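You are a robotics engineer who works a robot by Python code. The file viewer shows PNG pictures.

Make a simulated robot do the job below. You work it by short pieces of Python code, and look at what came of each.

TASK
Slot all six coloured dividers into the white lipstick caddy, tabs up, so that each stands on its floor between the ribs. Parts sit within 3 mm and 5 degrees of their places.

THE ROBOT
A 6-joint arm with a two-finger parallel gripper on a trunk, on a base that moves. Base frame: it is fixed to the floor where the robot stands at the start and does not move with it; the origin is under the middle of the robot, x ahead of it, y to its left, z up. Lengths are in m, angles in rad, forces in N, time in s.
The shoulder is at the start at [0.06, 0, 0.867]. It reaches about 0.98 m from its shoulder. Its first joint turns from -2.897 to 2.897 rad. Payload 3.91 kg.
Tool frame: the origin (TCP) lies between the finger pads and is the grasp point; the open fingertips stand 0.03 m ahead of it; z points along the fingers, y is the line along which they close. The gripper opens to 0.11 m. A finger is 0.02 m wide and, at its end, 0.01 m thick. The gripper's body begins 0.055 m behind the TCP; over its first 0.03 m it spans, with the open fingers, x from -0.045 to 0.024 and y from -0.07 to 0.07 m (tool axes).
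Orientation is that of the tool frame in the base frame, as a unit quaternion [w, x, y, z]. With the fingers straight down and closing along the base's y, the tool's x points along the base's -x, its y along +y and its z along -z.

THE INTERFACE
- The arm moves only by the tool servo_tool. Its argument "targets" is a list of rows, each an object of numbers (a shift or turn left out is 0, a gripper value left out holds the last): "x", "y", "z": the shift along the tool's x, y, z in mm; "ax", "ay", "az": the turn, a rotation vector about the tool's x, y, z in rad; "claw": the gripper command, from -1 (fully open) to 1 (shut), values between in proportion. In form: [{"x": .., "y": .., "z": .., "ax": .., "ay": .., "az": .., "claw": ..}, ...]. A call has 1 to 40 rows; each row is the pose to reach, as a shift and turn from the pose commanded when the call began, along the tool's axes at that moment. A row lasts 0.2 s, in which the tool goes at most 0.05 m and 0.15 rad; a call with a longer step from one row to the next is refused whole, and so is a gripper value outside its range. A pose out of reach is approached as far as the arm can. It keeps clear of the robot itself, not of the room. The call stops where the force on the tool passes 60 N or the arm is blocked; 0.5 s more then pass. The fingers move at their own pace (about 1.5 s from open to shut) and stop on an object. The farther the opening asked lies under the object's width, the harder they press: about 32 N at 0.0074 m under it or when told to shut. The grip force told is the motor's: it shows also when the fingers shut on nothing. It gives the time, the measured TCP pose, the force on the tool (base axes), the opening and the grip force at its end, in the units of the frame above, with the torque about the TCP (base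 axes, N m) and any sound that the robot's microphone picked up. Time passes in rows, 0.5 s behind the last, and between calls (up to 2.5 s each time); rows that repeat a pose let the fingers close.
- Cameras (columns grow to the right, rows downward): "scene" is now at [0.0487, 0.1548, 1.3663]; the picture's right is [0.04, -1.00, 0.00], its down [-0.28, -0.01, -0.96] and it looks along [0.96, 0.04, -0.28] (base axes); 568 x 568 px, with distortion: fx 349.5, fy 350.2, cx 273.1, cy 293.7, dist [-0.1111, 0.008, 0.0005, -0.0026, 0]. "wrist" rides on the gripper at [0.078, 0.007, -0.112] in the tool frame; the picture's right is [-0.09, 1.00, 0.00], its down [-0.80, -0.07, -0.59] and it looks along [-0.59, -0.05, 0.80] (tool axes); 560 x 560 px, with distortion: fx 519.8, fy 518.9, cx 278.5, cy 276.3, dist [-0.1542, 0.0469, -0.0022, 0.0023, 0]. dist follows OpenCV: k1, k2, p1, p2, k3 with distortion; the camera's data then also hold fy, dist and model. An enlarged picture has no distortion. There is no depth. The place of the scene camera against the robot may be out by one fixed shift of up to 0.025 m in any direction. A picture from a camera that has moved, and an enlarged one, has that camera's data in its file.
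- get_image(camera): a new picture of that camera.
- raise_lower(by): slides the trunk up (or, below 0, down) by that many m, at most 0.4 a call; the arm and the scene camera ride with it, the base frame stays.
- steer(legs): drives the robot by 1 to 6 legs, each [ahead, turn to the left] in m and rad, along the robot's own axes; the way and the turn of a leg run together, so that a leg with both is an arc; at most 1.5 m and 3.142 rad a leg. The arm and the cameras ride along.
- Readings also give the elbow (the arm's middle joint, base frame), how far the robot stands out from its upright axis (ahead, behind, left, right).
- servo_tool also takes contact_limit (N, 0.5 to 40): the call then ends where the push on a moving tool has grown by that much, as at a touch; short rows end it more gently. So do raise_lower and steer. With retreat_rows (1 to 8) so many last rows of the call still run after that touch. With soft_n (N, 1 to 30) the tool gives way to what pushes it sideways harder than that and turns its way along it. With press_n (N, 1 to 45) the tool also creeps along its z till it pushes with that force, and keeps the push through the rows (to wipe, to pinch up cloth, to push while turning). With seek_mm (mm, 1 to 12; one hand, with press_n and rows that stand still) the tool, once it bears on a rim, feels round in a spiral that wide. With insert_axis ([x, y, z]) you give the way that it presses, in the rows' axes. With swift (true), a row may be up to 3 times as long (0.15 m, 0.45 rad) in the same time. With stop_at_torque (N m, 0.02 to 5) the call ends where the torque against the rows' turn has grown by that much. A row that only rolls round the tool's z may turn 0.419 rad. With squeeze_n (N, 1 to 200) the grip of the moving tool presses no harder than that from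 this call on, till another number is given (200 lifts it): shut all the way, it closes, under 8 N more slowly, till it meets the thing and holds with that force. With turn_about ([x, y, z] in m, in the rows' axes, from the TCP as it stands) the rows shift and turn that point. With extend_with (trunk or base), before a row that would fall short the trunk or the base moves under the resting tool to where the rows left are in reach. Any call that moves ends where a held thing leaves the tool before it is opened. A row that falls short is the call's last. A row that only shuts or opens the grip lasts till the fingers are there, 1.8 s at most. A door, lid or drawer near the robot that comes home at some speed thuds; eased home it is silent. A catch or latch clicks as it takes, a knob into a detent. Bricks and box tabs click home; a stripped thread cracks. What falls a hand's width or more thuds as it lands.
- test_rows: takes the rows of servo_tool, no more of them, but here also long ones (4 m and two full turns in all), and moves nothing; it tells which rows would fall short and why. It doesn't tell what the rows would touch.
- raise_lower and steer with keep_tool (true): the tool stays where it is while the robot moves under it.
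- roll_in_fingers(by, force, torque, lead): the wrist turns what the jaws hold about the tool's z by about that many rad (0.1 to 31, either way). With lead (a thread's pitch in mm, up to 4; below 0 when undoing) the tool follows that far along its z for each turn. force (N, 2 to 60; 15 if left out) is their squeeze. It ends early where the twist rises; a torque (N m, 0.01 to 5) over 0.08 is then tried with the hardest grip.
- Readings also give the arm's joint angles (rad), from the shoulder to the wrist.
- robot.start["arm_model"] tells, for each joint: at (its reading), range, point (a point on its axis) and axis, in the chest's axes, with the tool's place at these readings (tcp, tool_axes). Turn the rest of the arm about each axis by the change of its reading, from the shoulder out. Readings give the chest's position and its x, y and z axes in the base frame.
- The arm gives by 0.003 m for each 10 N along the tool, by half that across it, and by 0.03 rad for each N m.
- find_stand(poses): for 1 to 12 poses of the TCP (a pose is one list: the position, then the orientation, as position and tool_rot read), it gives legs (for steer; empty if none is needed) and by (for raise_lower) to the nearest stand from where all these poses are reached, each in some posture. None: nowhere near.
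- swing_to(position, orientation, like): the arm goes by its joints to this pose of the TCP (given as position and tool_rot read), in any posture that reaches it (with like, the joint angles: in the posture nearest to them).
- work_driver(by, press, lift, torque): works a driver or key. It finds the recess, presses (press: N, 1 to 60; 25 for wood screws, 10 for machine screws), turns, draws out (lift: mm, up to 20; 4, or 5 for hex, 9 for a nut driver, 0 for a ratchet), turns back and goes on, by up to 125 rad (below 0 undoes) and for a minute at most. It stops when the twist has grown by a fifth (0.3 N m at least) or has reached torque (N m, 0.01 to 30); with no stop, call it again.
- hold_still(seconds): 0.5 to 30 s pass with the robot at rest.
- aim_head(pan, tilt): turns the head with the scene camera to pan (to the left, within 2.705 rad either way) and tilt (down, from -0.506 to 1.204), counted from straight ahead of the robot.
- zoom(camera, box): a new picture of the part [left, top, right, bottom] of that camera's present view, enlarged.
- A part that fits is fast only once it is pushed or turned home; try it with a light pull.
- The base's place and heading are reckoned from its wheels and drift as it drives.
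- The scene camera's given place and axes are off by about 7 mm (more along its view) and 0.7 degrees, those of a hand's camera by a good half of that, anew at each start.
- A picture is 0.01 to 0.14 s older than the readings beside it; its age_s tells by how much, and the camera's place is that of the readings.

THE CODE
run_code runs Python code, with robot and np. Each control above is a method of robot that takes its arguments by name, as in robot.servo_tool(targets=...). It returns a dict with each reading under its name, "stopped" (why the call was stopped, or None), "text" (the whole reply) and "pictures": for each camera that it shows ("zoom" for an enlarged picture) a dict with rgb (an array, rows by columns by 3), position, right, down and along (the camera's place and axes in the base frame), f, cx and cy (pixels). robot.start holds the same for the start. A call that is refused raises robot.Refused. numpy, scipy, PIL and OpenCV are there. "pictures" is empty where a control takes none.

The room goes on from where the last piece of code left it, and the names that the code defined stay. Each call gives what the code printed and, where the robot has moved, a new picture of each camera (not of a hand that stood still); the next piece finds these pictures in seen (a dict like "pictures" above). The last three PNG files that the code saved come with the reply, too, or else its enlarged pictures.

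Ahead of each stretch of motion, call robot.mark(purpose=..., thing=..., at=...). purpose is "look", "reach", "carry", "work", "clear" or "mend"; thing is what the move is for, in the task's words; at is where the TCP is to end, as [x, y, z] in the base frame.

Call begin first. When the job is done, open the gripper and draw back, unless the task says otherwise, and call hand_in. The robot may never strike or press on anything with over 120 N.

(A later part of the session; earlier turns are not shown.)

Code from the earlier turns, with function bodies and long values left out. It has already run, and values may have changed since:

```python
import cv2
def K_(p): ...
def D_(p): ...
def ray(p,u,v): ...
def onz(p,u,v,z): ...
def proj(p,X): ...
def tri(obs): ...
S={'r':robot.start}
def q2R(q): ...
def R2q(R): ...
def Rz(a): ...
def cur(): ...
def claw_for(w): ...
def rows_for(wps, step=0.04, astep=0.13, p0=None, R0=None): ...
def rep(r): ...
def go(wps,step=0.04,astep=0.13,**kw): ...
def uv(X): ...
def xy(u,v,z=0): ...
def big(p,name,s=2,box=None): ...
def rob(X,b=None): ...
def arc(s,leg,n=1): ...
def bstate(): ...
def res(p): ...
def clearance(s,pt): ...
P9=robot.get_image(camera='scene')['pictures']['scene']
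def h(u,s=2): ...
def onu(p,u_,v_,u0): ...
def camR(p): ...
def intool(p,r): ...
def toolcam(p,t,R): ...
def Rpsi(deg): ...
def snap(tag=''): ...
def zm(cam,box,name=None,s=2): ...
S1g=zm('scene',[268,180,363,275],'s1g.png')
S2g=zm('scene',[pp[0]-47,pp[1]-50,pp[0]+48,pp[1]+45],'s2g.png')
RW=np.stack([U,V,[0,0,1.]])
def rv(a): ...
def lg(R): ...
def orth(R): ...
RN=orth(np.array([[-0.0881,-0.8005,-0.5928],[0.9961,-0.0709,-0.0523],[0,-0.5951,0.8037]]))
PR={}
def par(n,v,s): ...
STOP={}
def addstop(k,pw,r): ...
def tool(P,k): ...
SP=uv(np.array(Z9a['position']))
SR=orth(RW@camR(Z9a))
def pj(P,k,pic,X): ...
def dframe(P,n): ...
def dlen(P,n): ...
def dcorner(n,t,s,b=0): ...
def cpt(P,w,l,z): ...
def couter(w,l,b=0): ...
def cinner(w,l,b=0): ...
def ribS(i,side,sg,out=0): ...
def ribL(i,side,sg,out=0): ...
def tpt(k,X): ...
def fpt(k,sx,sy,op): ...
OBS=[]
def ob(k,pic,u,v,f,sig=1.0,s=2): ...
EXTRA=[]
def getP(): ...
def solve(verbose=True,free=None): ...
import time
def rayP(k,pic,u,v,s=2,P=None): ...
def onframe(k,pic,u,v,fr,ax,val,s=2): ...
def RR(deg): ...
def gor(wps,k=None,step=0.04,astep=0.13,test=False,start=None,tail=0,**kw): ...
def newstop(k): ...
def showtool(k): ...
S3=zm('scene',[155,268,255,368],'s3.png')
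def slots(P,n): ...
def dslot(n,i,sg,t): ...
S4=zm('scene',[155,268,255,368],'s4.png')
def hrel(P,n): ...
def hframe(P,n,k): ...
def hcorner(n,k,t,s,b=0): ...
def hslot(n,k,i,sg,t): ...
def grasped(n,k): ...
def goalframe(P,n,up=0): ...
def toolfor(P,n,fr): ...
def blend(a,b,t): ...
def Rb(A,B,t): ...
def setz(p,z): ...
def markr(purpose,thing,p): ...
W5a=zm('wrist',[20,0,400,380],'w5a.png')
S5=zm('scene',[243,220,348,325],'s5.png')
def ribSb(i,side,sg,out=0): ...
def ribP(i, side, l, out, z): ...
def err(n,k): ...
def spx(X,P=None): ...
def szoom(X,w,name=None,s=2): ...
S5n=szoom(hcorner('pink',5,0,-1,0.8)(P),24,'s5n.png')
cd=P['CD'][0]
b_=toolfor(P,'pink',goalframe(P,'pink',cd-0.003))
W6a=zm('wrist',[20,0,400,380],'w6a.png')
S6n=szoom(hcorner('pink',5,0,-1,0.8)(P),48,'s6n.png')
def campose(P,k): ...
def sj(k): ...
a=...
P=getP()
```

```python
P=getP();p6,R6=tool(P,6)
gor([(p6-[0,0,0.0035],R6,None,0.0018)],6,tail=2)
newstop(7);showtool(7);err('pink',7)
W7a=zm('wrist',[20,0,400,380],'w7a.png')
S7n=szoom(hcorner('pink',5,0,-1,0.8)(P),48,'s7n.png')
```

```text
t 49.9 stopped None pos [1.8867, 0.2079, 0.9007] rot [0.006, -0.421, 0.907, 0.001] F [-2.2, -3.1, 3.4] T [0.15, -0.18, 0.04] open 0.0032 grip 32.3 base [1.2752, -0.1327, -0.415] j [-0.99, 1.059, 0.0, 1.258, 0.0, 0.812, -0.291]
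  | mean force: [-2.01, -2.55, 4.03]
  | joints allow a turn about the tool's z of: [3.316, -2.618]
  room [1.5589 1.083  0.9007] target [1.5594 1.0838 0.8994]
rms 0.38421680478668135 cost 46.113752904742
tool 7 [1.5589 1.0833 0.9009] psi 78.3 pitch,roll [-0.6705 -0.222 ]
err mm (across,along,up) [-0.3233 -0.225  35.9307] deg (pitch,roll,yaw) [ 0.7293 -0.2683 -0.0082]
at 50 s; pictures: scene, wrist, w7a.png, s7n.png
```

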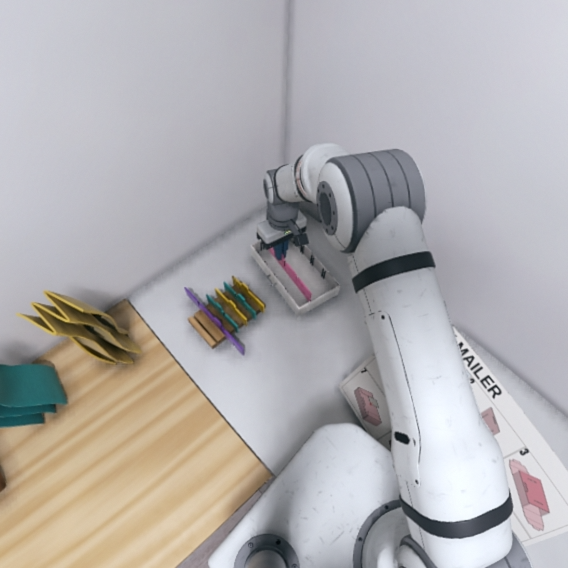

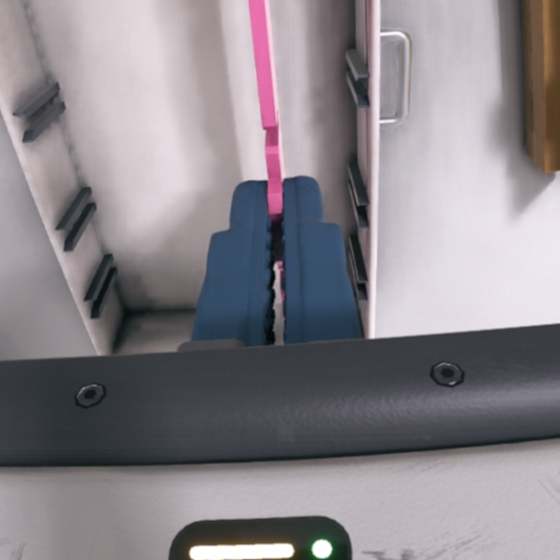

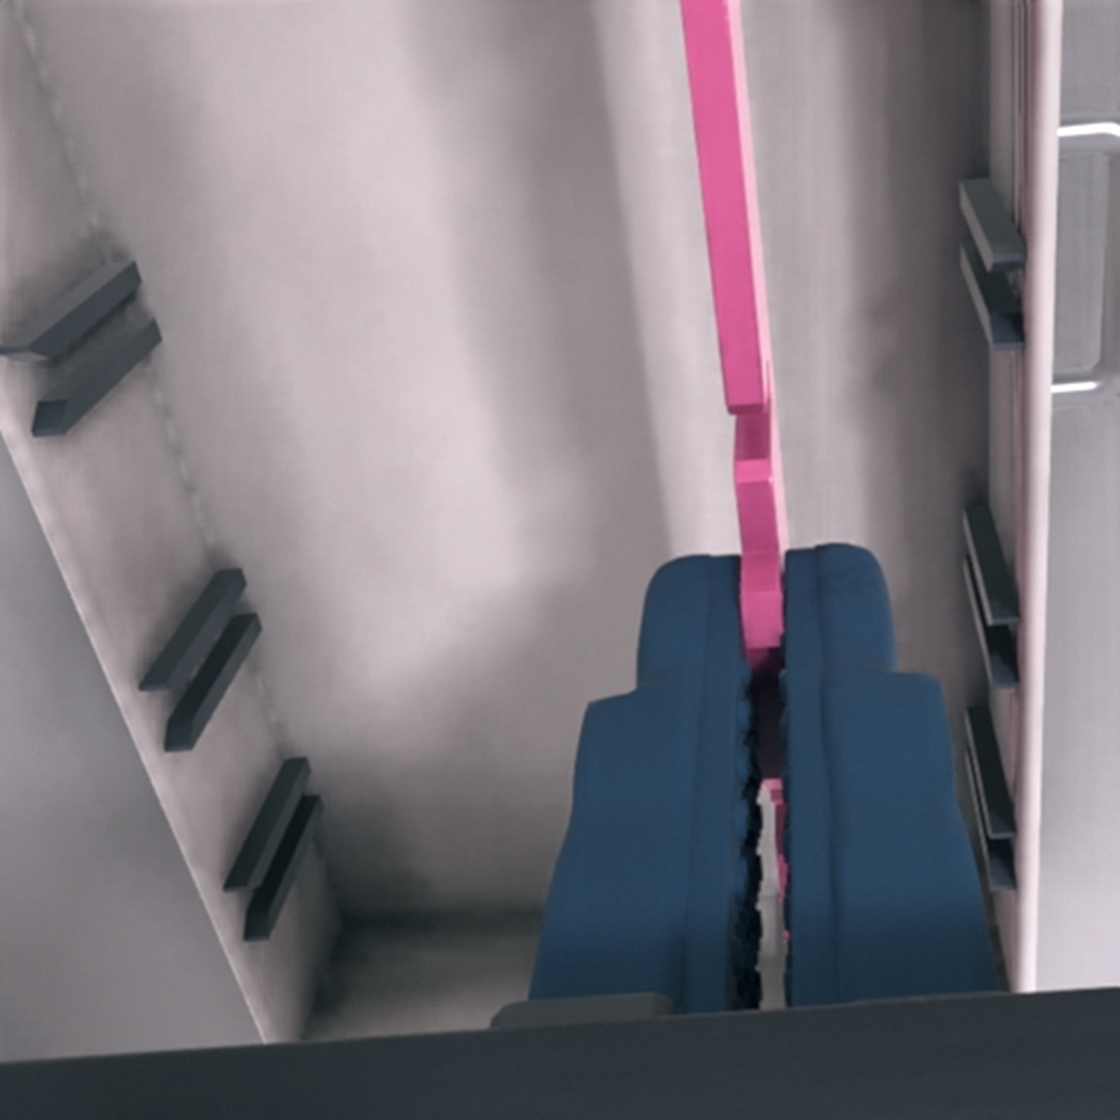

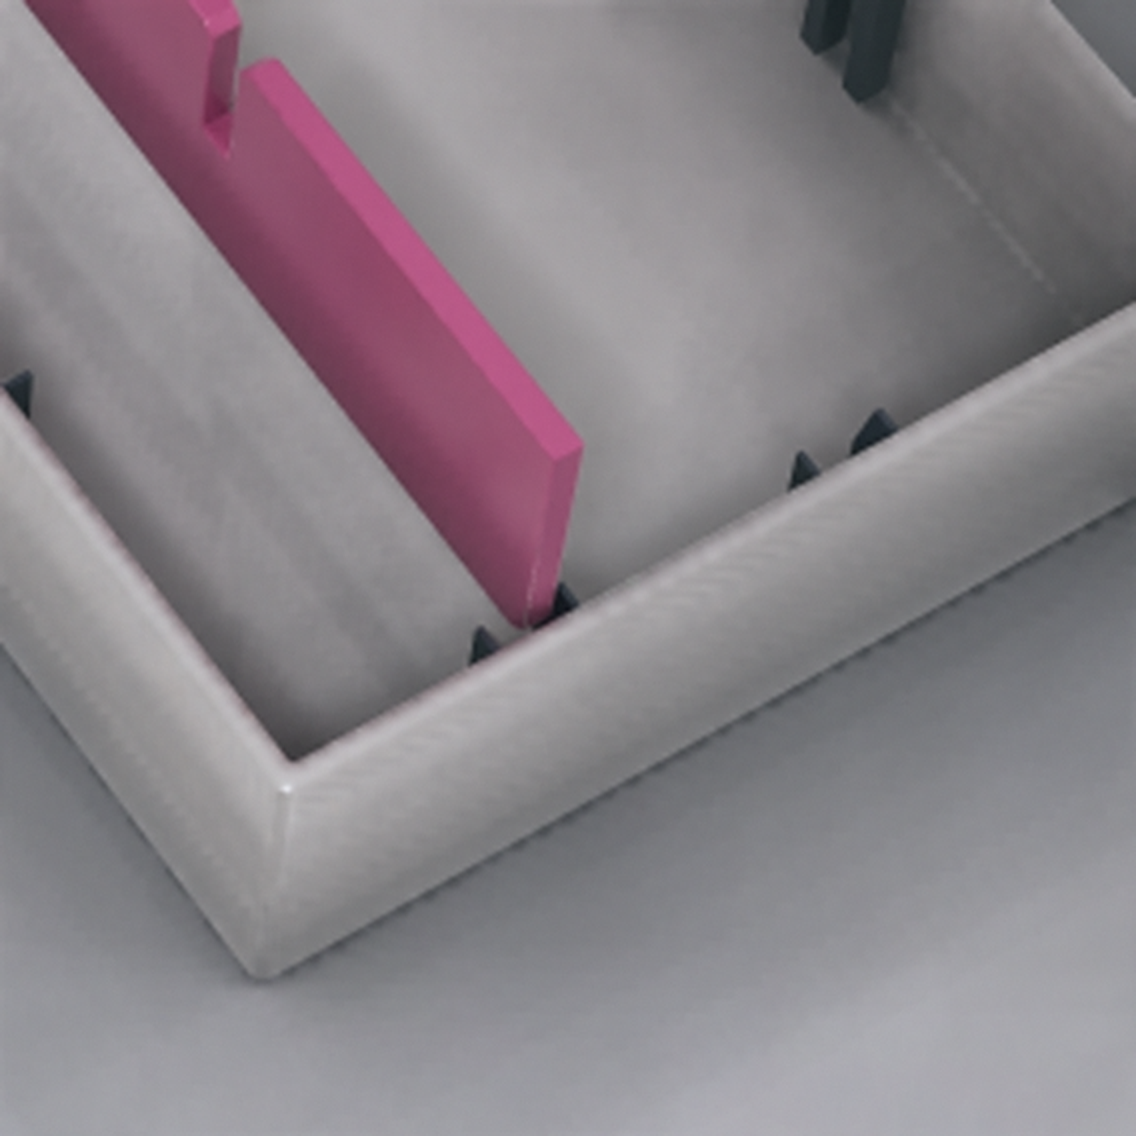

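```python
def ft(n):
    P=getP();r=S['r'];Q=goalframe(P,n)[1];F=r.get('mean force',r['ft_force'])
    print('F (across,along,up)',Q.T@RW@np.array(F),'T',Q.T@RW@np.array(r['wrist_torque']))
ft('pink')
def nudge(n,d,k,rot=(0,0,0),step=0.002,tail=2,**kw):
    P=getP();p,R=tool(P,k);Q=goalframe(P,n)[1]
    r=gor([(p+Q@np.array(d)/1000,rv(Q@np.radians(rot))@R,None,step)],k,tail=tail,**kw);ft(n);return r
nudge('pink',[0,-1.3,0],7)
newstop(8);showtool(8);err('pink',8)
W8a=zm('wrist',[20,0,400,380],'w8a.png')
S8n=szoom(hcorner('pink',5,0,-1,0.8)(getP()),48,'s8n.png')
```

```text
F (across,along,up) [ 0.1103 -3.2451  4.03  ] T [ 0.2307 -0.0407  0.04  ]
t 50.7 stopped None pos [1.8875, 0.2084, 0.8984] rot [0.003, -0.421, 0.907, -0.001] F [-0.1, -0.6, 0.4] T [0.03, -0.02, -0.01] open 0.0032 grip 32.1 base [1.2753, -0.1328, -0.415] j [-0.991, 1.063, 0.0, 1.255, -0.003, 0.819, -0.286]
  | mean force: [0.07, 0.29, -0.71]
  | joints allow a turn about the tool's z of: [3.316, -2.618]
  room [1.5593 1.0838 0.8984] target [1.5586 1.082  0.9009]
F (across,along,up) [-0.1337  0.2667 -0.71  ] T [ 0.0358  0.0041 -0.01  ]
rms 0.38421680478668135 cost 47.37796498464988
tool 8 [1.5595 1.0832 0.8985] psi 78.26 pitch,roll [-0.2164 -0.2389]
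err mm (across,along,up) [ 0.2798 -0.3736 33.674 ] deg (pitch,roll,yaw) [ 0.2751 -0.2852 -0.0535]
at 51 s; pictures: scene, wrist, w8a.png, s8n.png
```

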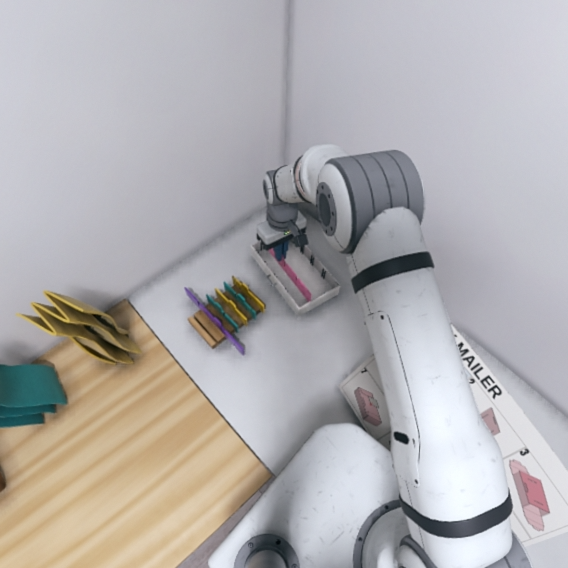

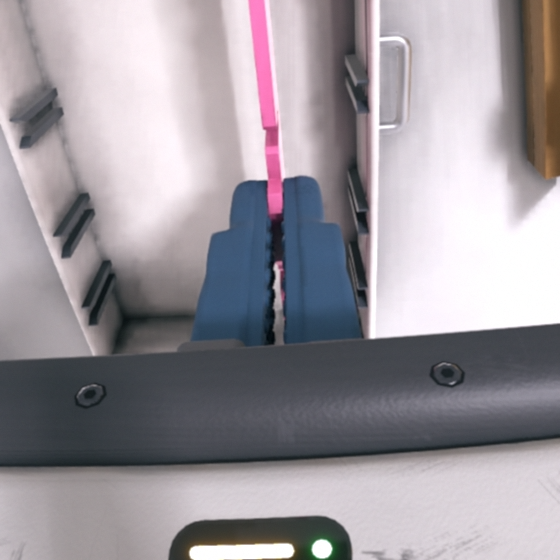

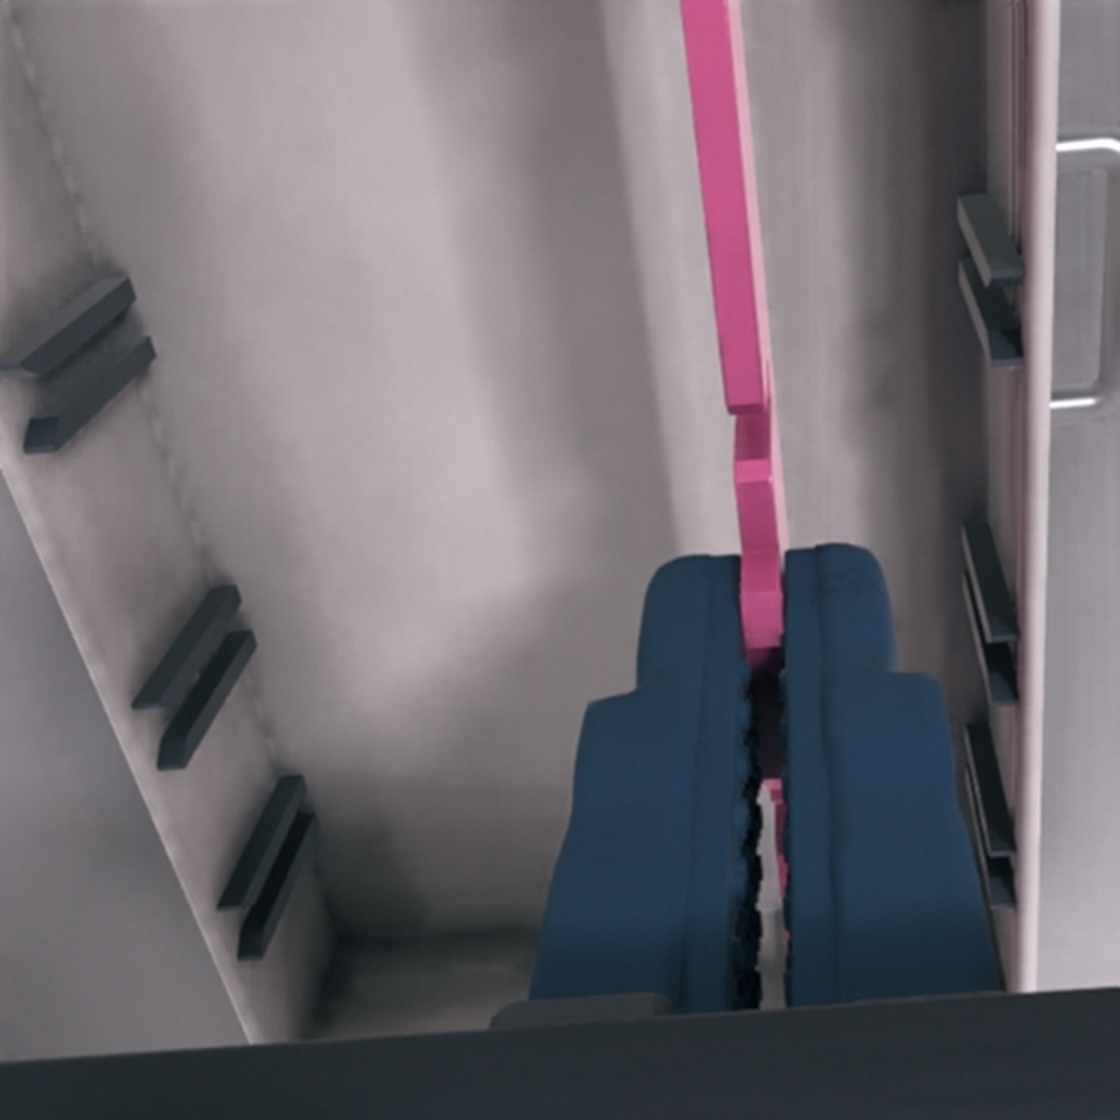

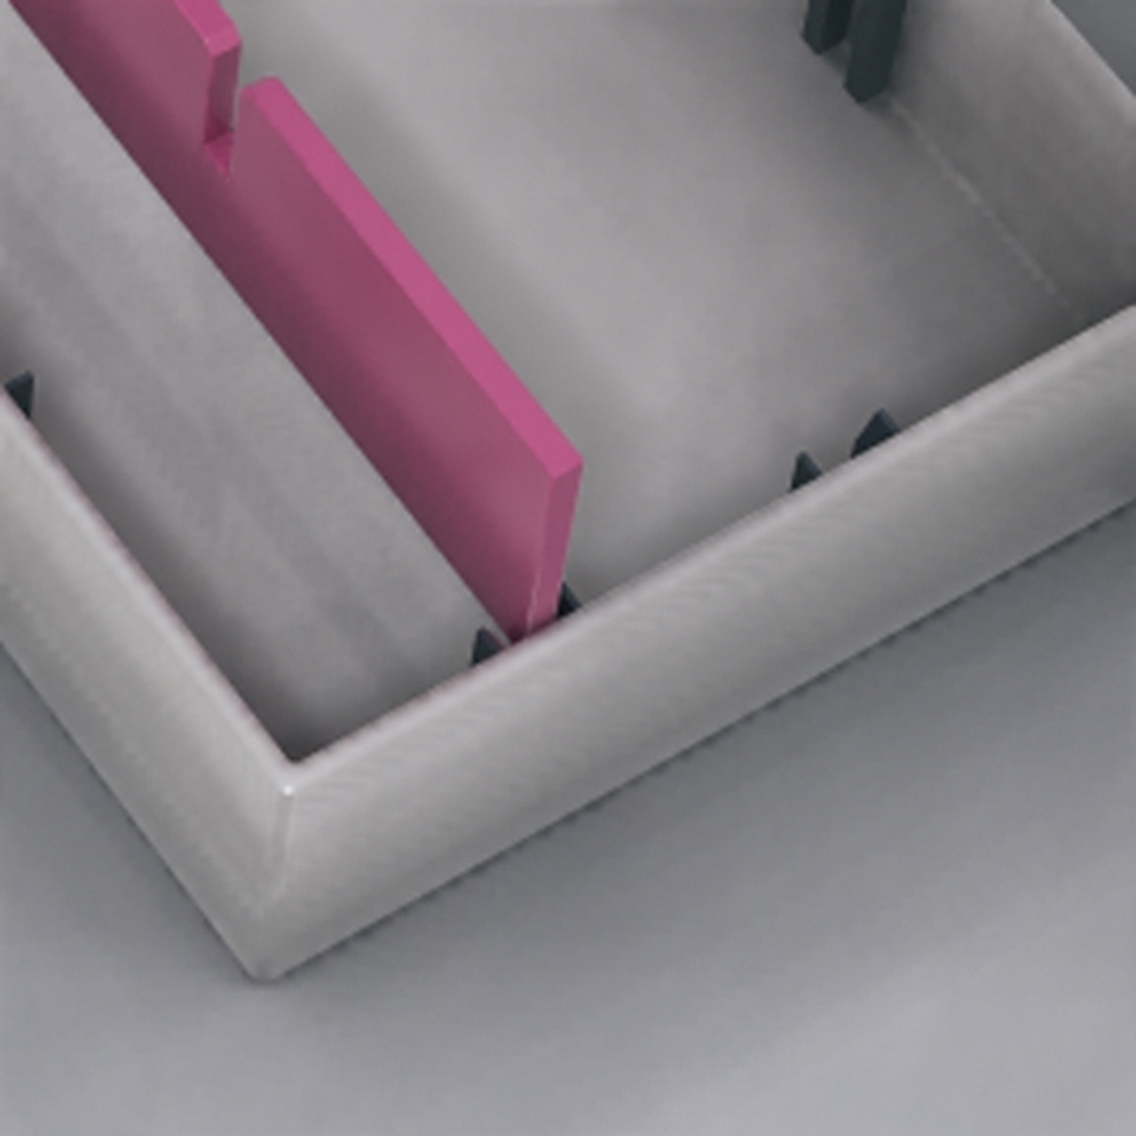

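```python
P=getP();p8,R8=tool(P,8);Q=goalframe(P,'pink')[1];R9=rv(Q@np.radians([-0.2,0.2,0]))@R8
gor([(p8-[0,0,0.006],R8,None,0.003),(p8-[0,0,0.031],R9,None,0.005),(p8-[0,0,0.0347],R9,None,0.0019)],8,tail=2,contact_limit=9);ft('pink')
newstop(9);showtool(9);err('pink',9)
W9a=zm('wrist',[0,0,400,400],'w9a.png')
S9=zm('scene',[243,220,348,325],'s9.png')
S9n=szoom(hcorner('pink',5,0,-1,0.8)(getP()),48,'s9n.png')
```

```text
t 53.0 stopped None pos [1.8878, 0.2072, 0.8658] rot [-0.001, -0.421, 0.907, 0.001] F [-1.8, -1.0, 4.5] T [0.19, -0.18, -0.05] open 0.0032 grip 32.4 base [1.2752, -0.1327, -0.415] j [-0.99, 1.127, 0.0, 1.223, 0.0, 0.794, -0.291]
  | mean force: [-0.8, -1.02, 4.56]
  | joints allow a turn about the tool's z of: [3.316, -2.618]
  room [1.5602 1.0829 0.8658] target [1.5595 1.0832 0.8638]
F (across,along,up) [ 0.0472 -1.2954  4.56  ] T [ 0.2613 -0.0149 -0.05  ]
rms 0.38421680478668135 cost 50.31778628502426
tool 9 [1.5592 1.0831 0.8663] psi 78.23 pitch,roll [0.0628 0.0845]
err mm (across,along,up) [-0.103  -0.7151  1.6479] deg (pitch,roll,yaw) [-0.004   0.0383 -0.0846]
at 53 s; pictures: scene, wrist, w9a.png, s9.png, s9n.png
```

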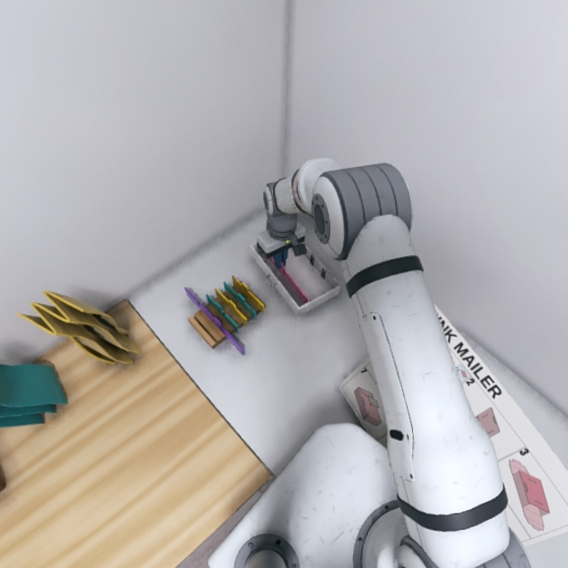

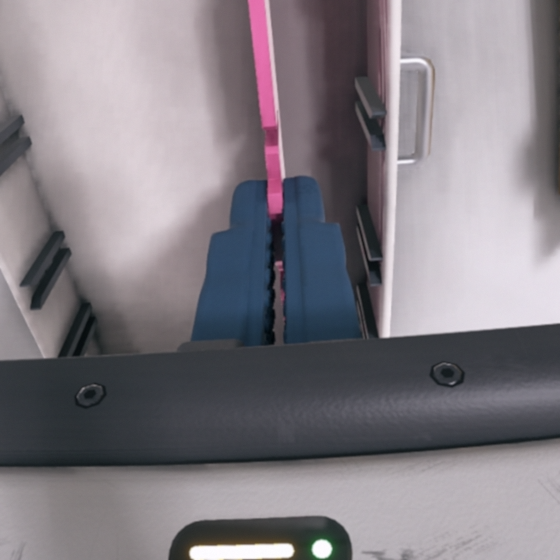

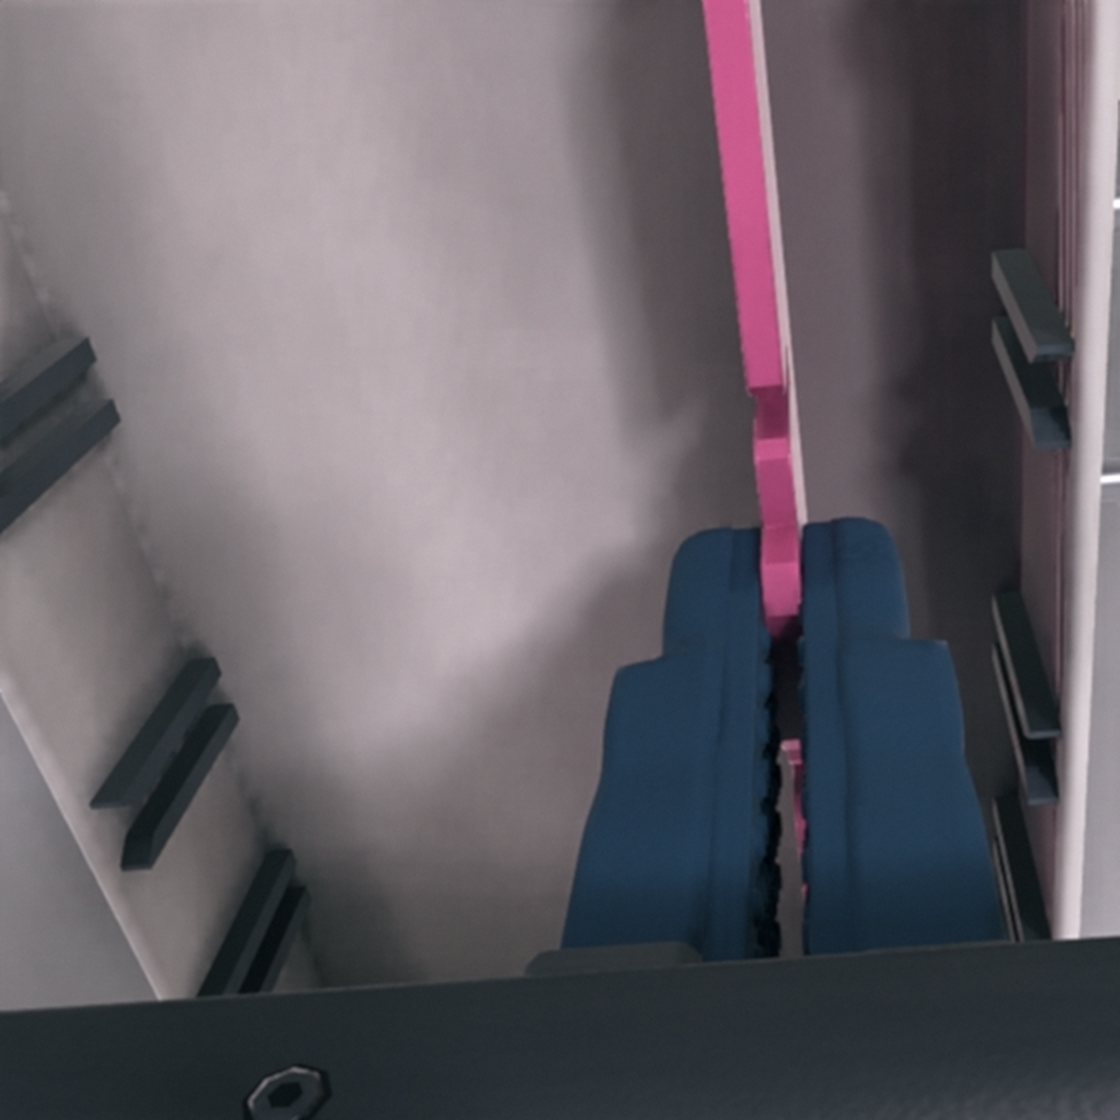

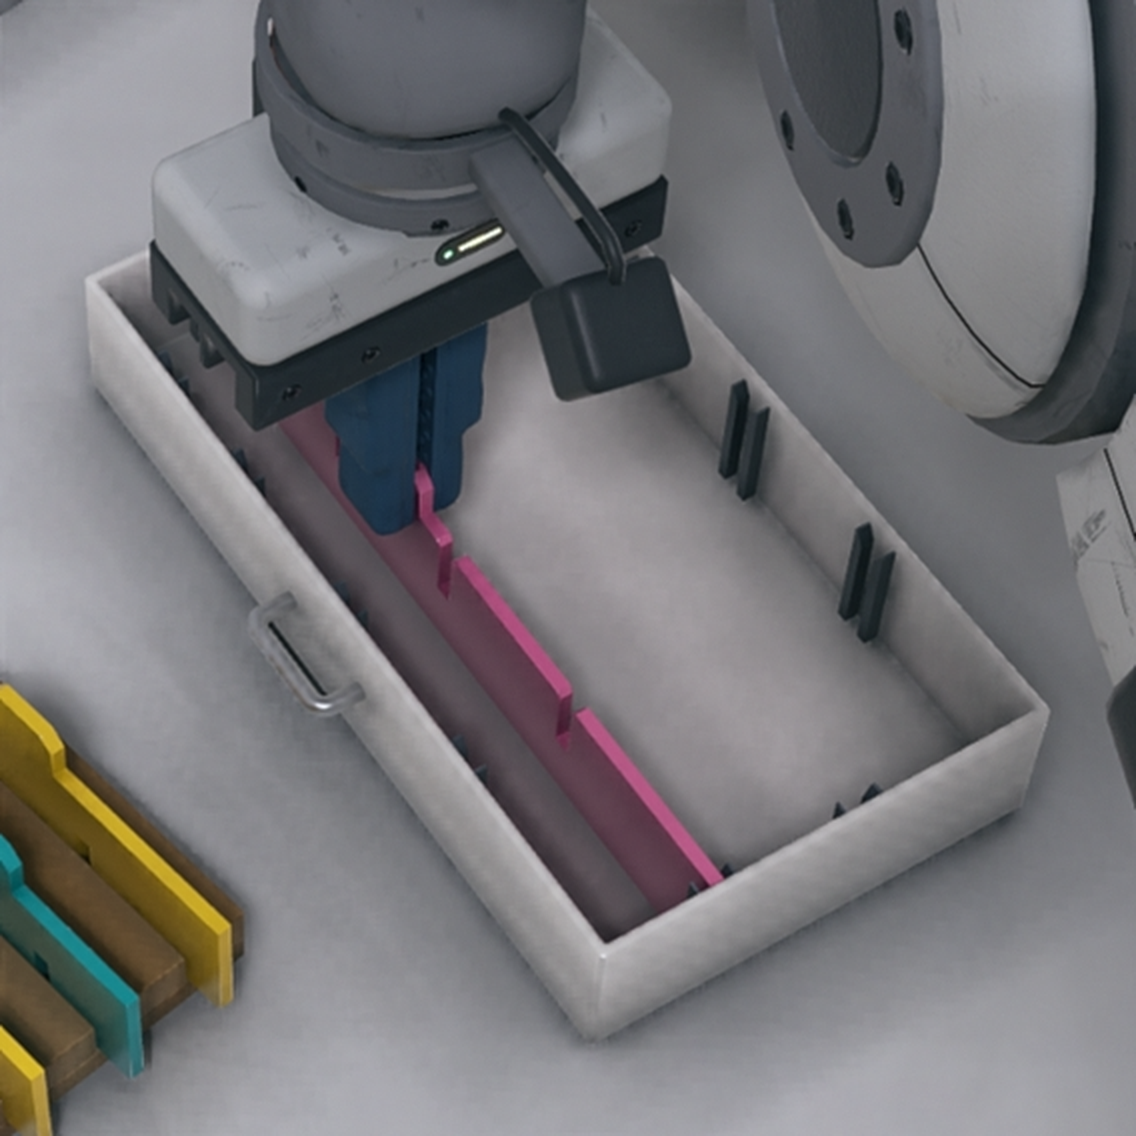

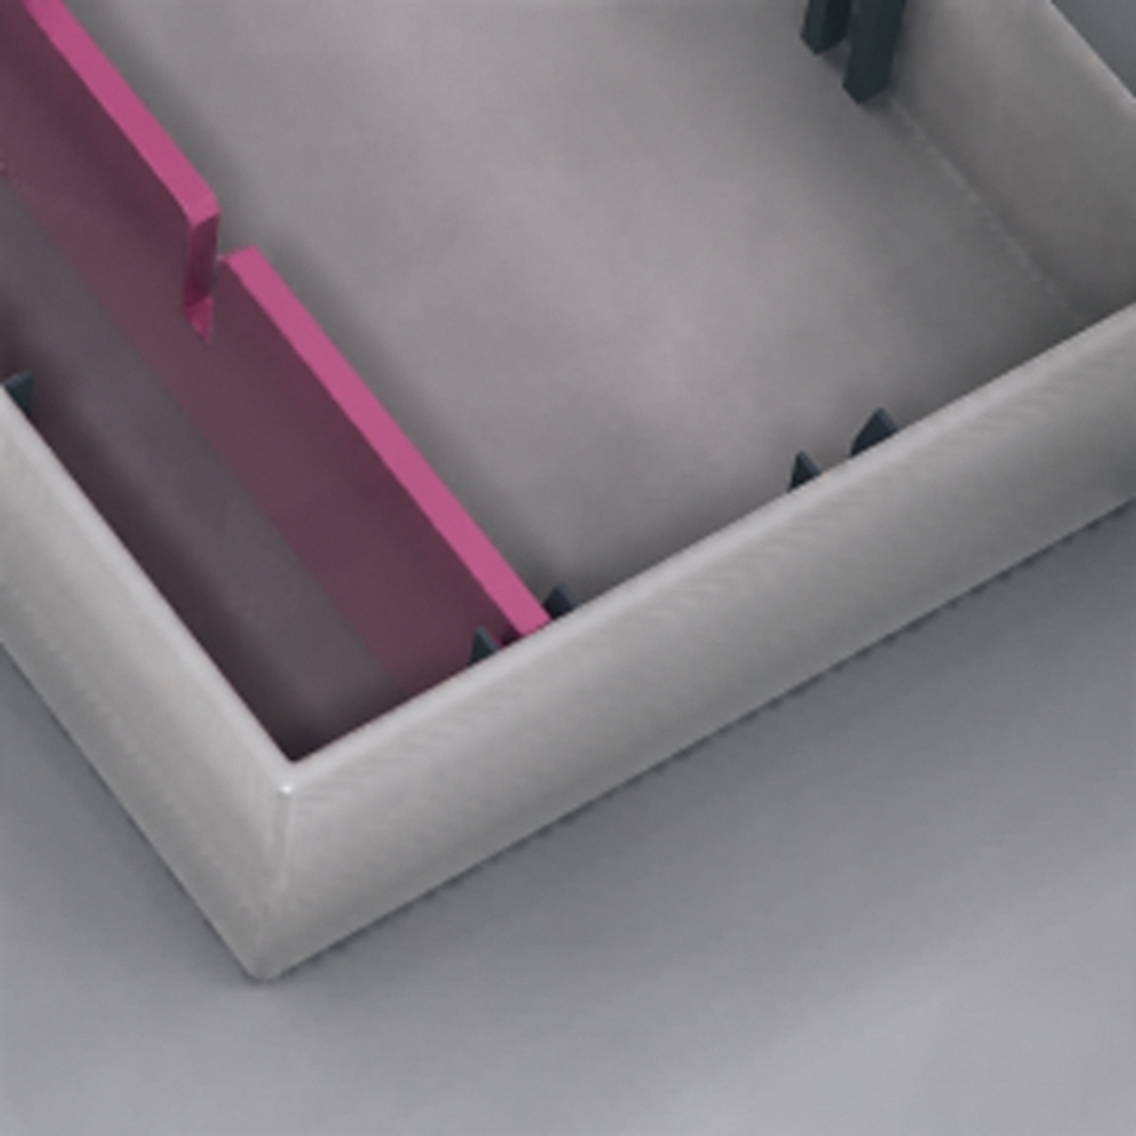

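```python
for (u,v),f in [((89,808),ribS(1,1,-1)),((120,871),ribS(1,1,1)),((151,868),ribS(1,1,1,1)),
  ((1070,447),ribS(2,-1,1)),((1034,450),ribS(2,-1,1,1)),((1059,733),ribS(1,-1,-1)),((1027,736),ribS(1,-1,-1,1)),((1058,802),ribS(1,-1,1)),((1028,805),ribS(1,-1,1,1)),
  ((89,337),ribP(2,1,-2,1,1)),((97,359),ribP(2,1,-1,1,1)),((113,399),ribP(2,1,1,1,1)),((121,420),ribP(2,1,2,1,1)),((215,657),ribP(1,1,-2,1,1)),((221,673),ribP(1,1,-1,1,1)),((233,703),ribP(1,1,1,1,1)),((240,720),ribP(1,1,2,1,1)),((291,849),ribP(0,1,-2,1,1)),((311,898),ribP(0,1,2,1,1)),((992,252),ribP(2,-1,-2,1,1))]: ob(9,W9a,u,v,f,1.5)
ob(9,W9a,746,388,hslot('pink',9,2,-1,1),1.5);ob(9,W9a,783,385,hslot('pink',9,2,-1,-1),1.5)
solve(['C']);err('pink',9)
par('dz',0.001,0.002)
def seated(n,k):
    def e(P):
        p,R=hframe(P,n,k);q,Q=goalframe(P,n,P['dz'][0]);return Q.T@(p-q)/[0.0005,0.0003,0.0003]
    EXTRA.append(e)
seated('pink',9);solve(['C','dz','CD','H']);err('pink',9);err('pink',6)
P=getP()
TAB=dict(pink=0.022,purple=-0.022,teal1=0.0088,yel2=0.0088,teal2=-0.0088,yel1=-0.0088)
def grasp_pose(n,psi=88.9):
    p,R=dframe(getP(),n);return p+R@[0,TAB[n],0.0245],RR(psi)
def psi_of(R): return np.degrees(np.arctan2(-R[1,0],-R[0,0]))
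def fetch(k,prev,n,psi0=None,psi1=88.9):
    P=getP();p,R=tool(P,k);g,G=grasp_pose(n,psi1);a0=psi_of(R) if psi0 is None else psi0
    c=claw_for(0.018)
    markr('clear',prev,setz(p,0.90))
    gor([(p+[0,0,0.001],R,c),(p+[0,0,0.001],R,c),(p+[0,0,0.004],R),(setz(p,0.90),R,None,0.018)],k)
    p=setz(p,0.90)
    wps=[(setz(blend(p,g,0.06),0.92),RR(blend(a0,psi1,0.05))),(setz(blend(p,g,0.5),0.93),RR(blend(a0,psi1,0.5))),(setz(blend(p,g,0.93),0.918),RR(blend(a0,psi1,0.97))),(setz(g,0.90),G),(g+[0,0,0.003],G,None,0.016)]
    markr('reach',n.rstrip('12').replace('yel','yellow')+' divider',g)
    gor(wps,start=(p,R),astep=0.145)
fetch(9,'pink divider','teal1')
newstop(10);showtool(10)
W10a=zm('wrist',[60,0,460,400],'w10a.png')
S10=zm('scene',[168,266,273,371],'s10.png')
```

```text
C [ 1.5842  1.0559  0.8418 -0.2044] +- [0.0004 0.0005 0.0008 0.0013]
rms 0.3803140256970178 cost 57.765860152386864
err mm (across,along,up) [-0.2222 -0.4416  1.7633] deg (pitch,roll,yaw) [ 0.0069  0.0286 -0.0224]
H [0.0343] +- [0.0002]
C [ 1.5841  1.0558  0.842  -0.2046] +- [0.0004 0.0005 0.0008 0.0013]
CD [0.0369] +- [0.0005]
dz [0.0014] +- [0.0006]
rms 0.38154866227874146 cost 58.16470873389166
err mm (across,along,up) [-0.1193 -0.1285  1.3948] deg (pitch,roll,yaw) [0.0104 0.0215 0.0005]
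err mm (across,along,up) [ 0.1462  0.4722 37.7208] deg (pitch,roll,yaw) [ 0.245  -0.268  -0.0562]
t 55.3 stopped None pos [1.8878, 0.2059, 0.8966] rot [-0.001, -0.421, 0.907, 0.001] F [0.4, 0.0, 0.2] T [0.0, -0.01, -0.02] open 0.0181 grip 0.1 base [1.2753, -0.1327, -0.415] j [-0.988, 1.07, 0.0, 1.243, 0.002, 0.833, -0.293]
  | joints allow a turn about the tool's z of: [3.316, -2.618]
  room [1.5608 1.0817 0.8966] target [1.5592 1.0833 0.9   ]
t 57.7 stopped None pos [1.7115, 0.3088, 0.8678] rot [0.002, -0.503, 0.864, 0.001] F [0.1, -0.8, 0.3] T [0.02, 0.01, 0.01] open 0.0181 grip 0.0 base [1.2752, -0.1327, -0.415] j [-1.295, 0.995, 0.0, 1.529, 0.002, 0.616, -0.175]
  | joints allow a turn about the tool's z of: [3.142, -2.793]
  room [1.3567 1.088  0.8678] target [1.3557 1.0885 0.8708]
rms 0.38154866227874146 cost 54.259549692782386
tool 10 [1.3562 1.0879 0.868 ] psi 88.94 pitch,roll [-0.1999 -0.0273]
at 58 s; pictures: scene, wrist, w10a.png, s10.png
```

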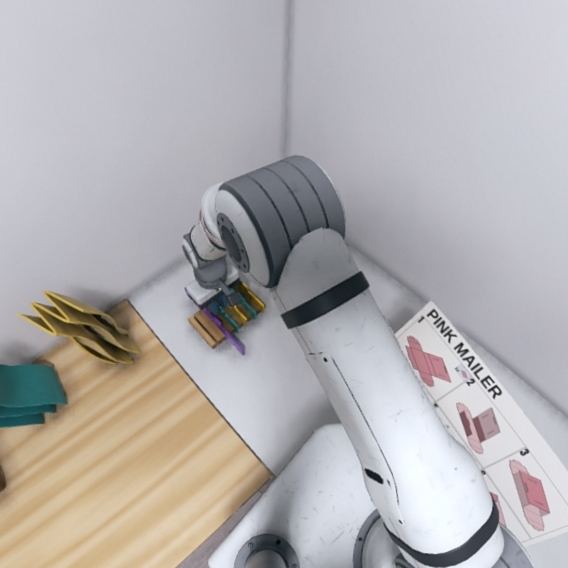

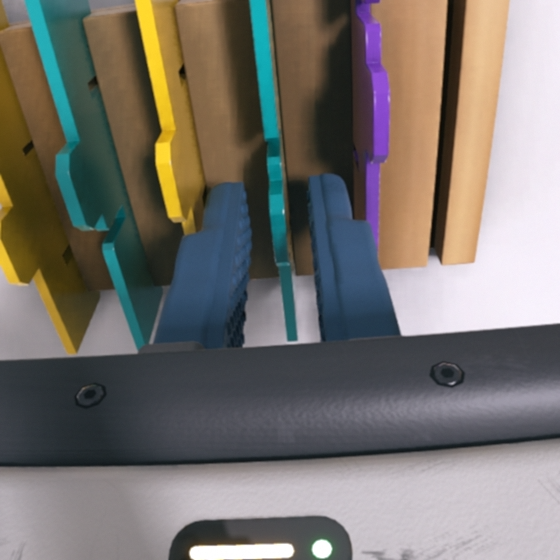

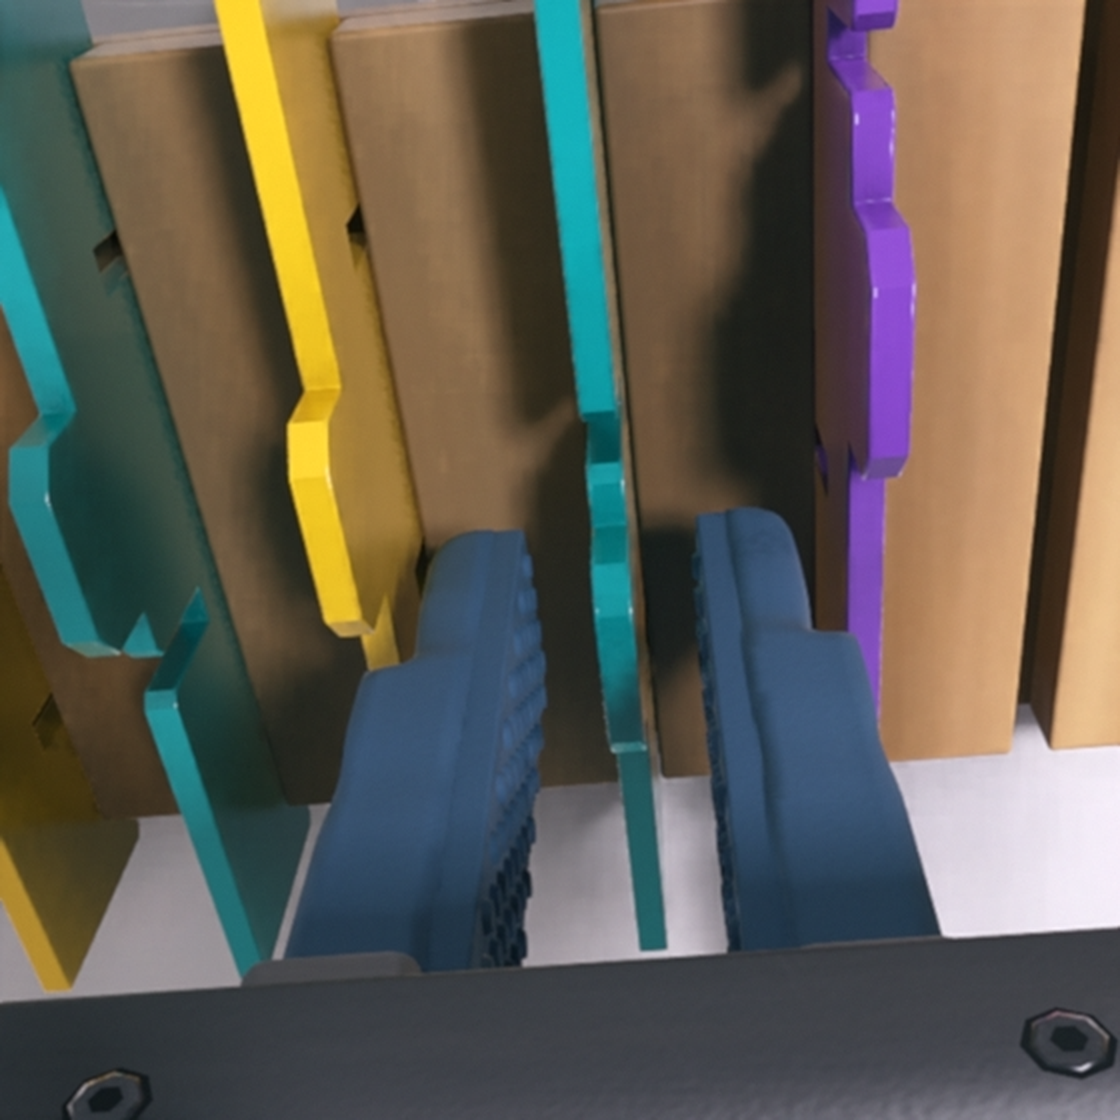

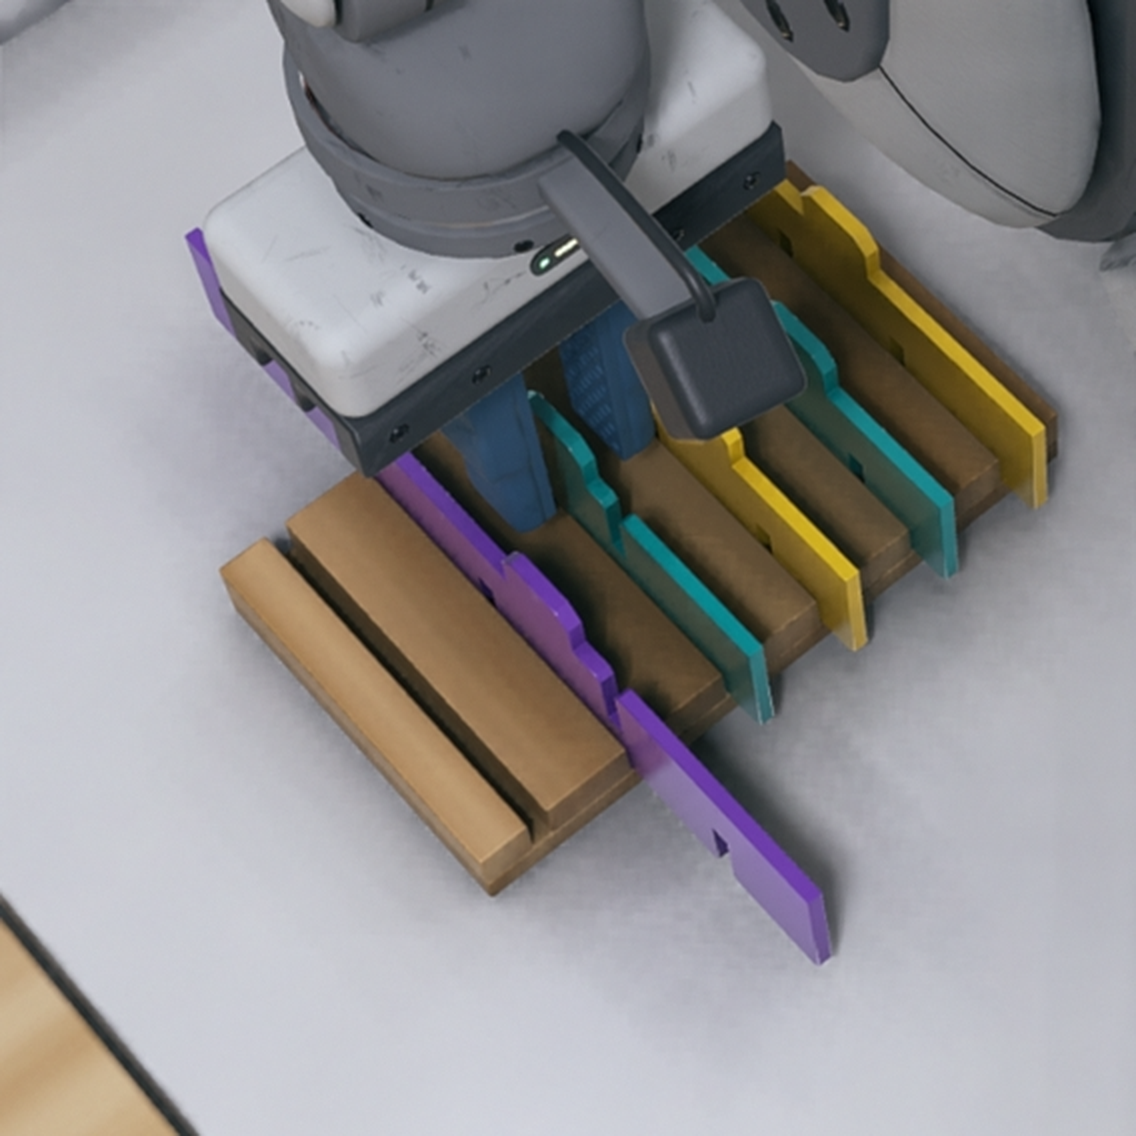

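```python
for (u,v),f in [((640,951),dcorner('teal1',1,1)),((667,949),dcorner('teal1',-1,1)),((47,991),dcorner('yel2',1,1)),((72,989),dcorner('yel2',-1,1)),((578,413),dslot('teal1',1,-1,1)),((615,410),dslot('teal1',1,-1,-1))]: ob(10,W10a,u,v,f,1.2)
ob(sj(10),S10,555,516,fpt(10,1,1,0.0181),1.5);ob(sj(10),S10,747,657,dcorner('teal1',-1,-1));ob(sj(10),S10,806,903,dcorner('purple',-1,-1))
t=time.time();solve(['d_teal1']);showtool(10);print(time.time()-t)
def rel(n,k):
    P=getP();p,R=dframe(P,n);x=R.T@(tool(P,k)[0]-p);print('TCP in divider',x*1000);return x
x=rel('teal1',10)
def close(n,k):
    P=getP();p,R=tool(P,k);x=rel(n,k);g=p-dframe(P,n)[1]@[x[0],0,0]
    if abs(x[0])>0.0006: gor([(g,R,None),(g,R,1.0)],k)
    else: gor([(p,R,1.0)],k)
close('teal1',10)
newstop(11);showtool(11)
W11a=zm('wrist',[60,0,460,400],'w11a.png')
S11=zm('scene',[168,266,273,371],'s11.png')
```

```text
d_teal1 [ 1.3558  1.0797 -0.0194 -0.0034] +- [0.0003 0.0004 0.0021 0.0046]
rms 0.3835016769926411 cost 61.521468791546894
tool 10 [1.3561 1.0882 0.8683] psi 88.92 pitch,roll [-0.2398 -0.0332]
6.321121692657471
TCP in divider [ 0.2733  8.5282 25.1171]
TCP in divider [ 0.2733  8.5282 25.1171]
t 58.5 stopped None pos [1.7116, 0.3088, 0.8678] rot [0.002, -0.503, 0.864, 0.001] F [0.2, -0.3, 0.5] T [0.0, 0.01, -0.01] open 0.0032 grip 32.0 base [1.2752, -0.1327, -0.415] j [-1.295, 0.995, 0.0, 1.527, 0.002, 0.616, -0.175]
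  | mean force: [-0.09, -0.19, 0.22]
  | joints allow a turn about the tool's z of: [3.142, -2.793]
  room [1.3568 1.0881 0.8678] target [1.3561 1.0882 0.8683]
rms 0.3835016769926411 cost 57.09619954683126
tool 11 [1.3564 1.088  0.868 ] psi 88.93 pitch,roll [-0.2153 -0.0246]
at 59 s; pictures: scene, wrist, w11a.png, s11.png
```

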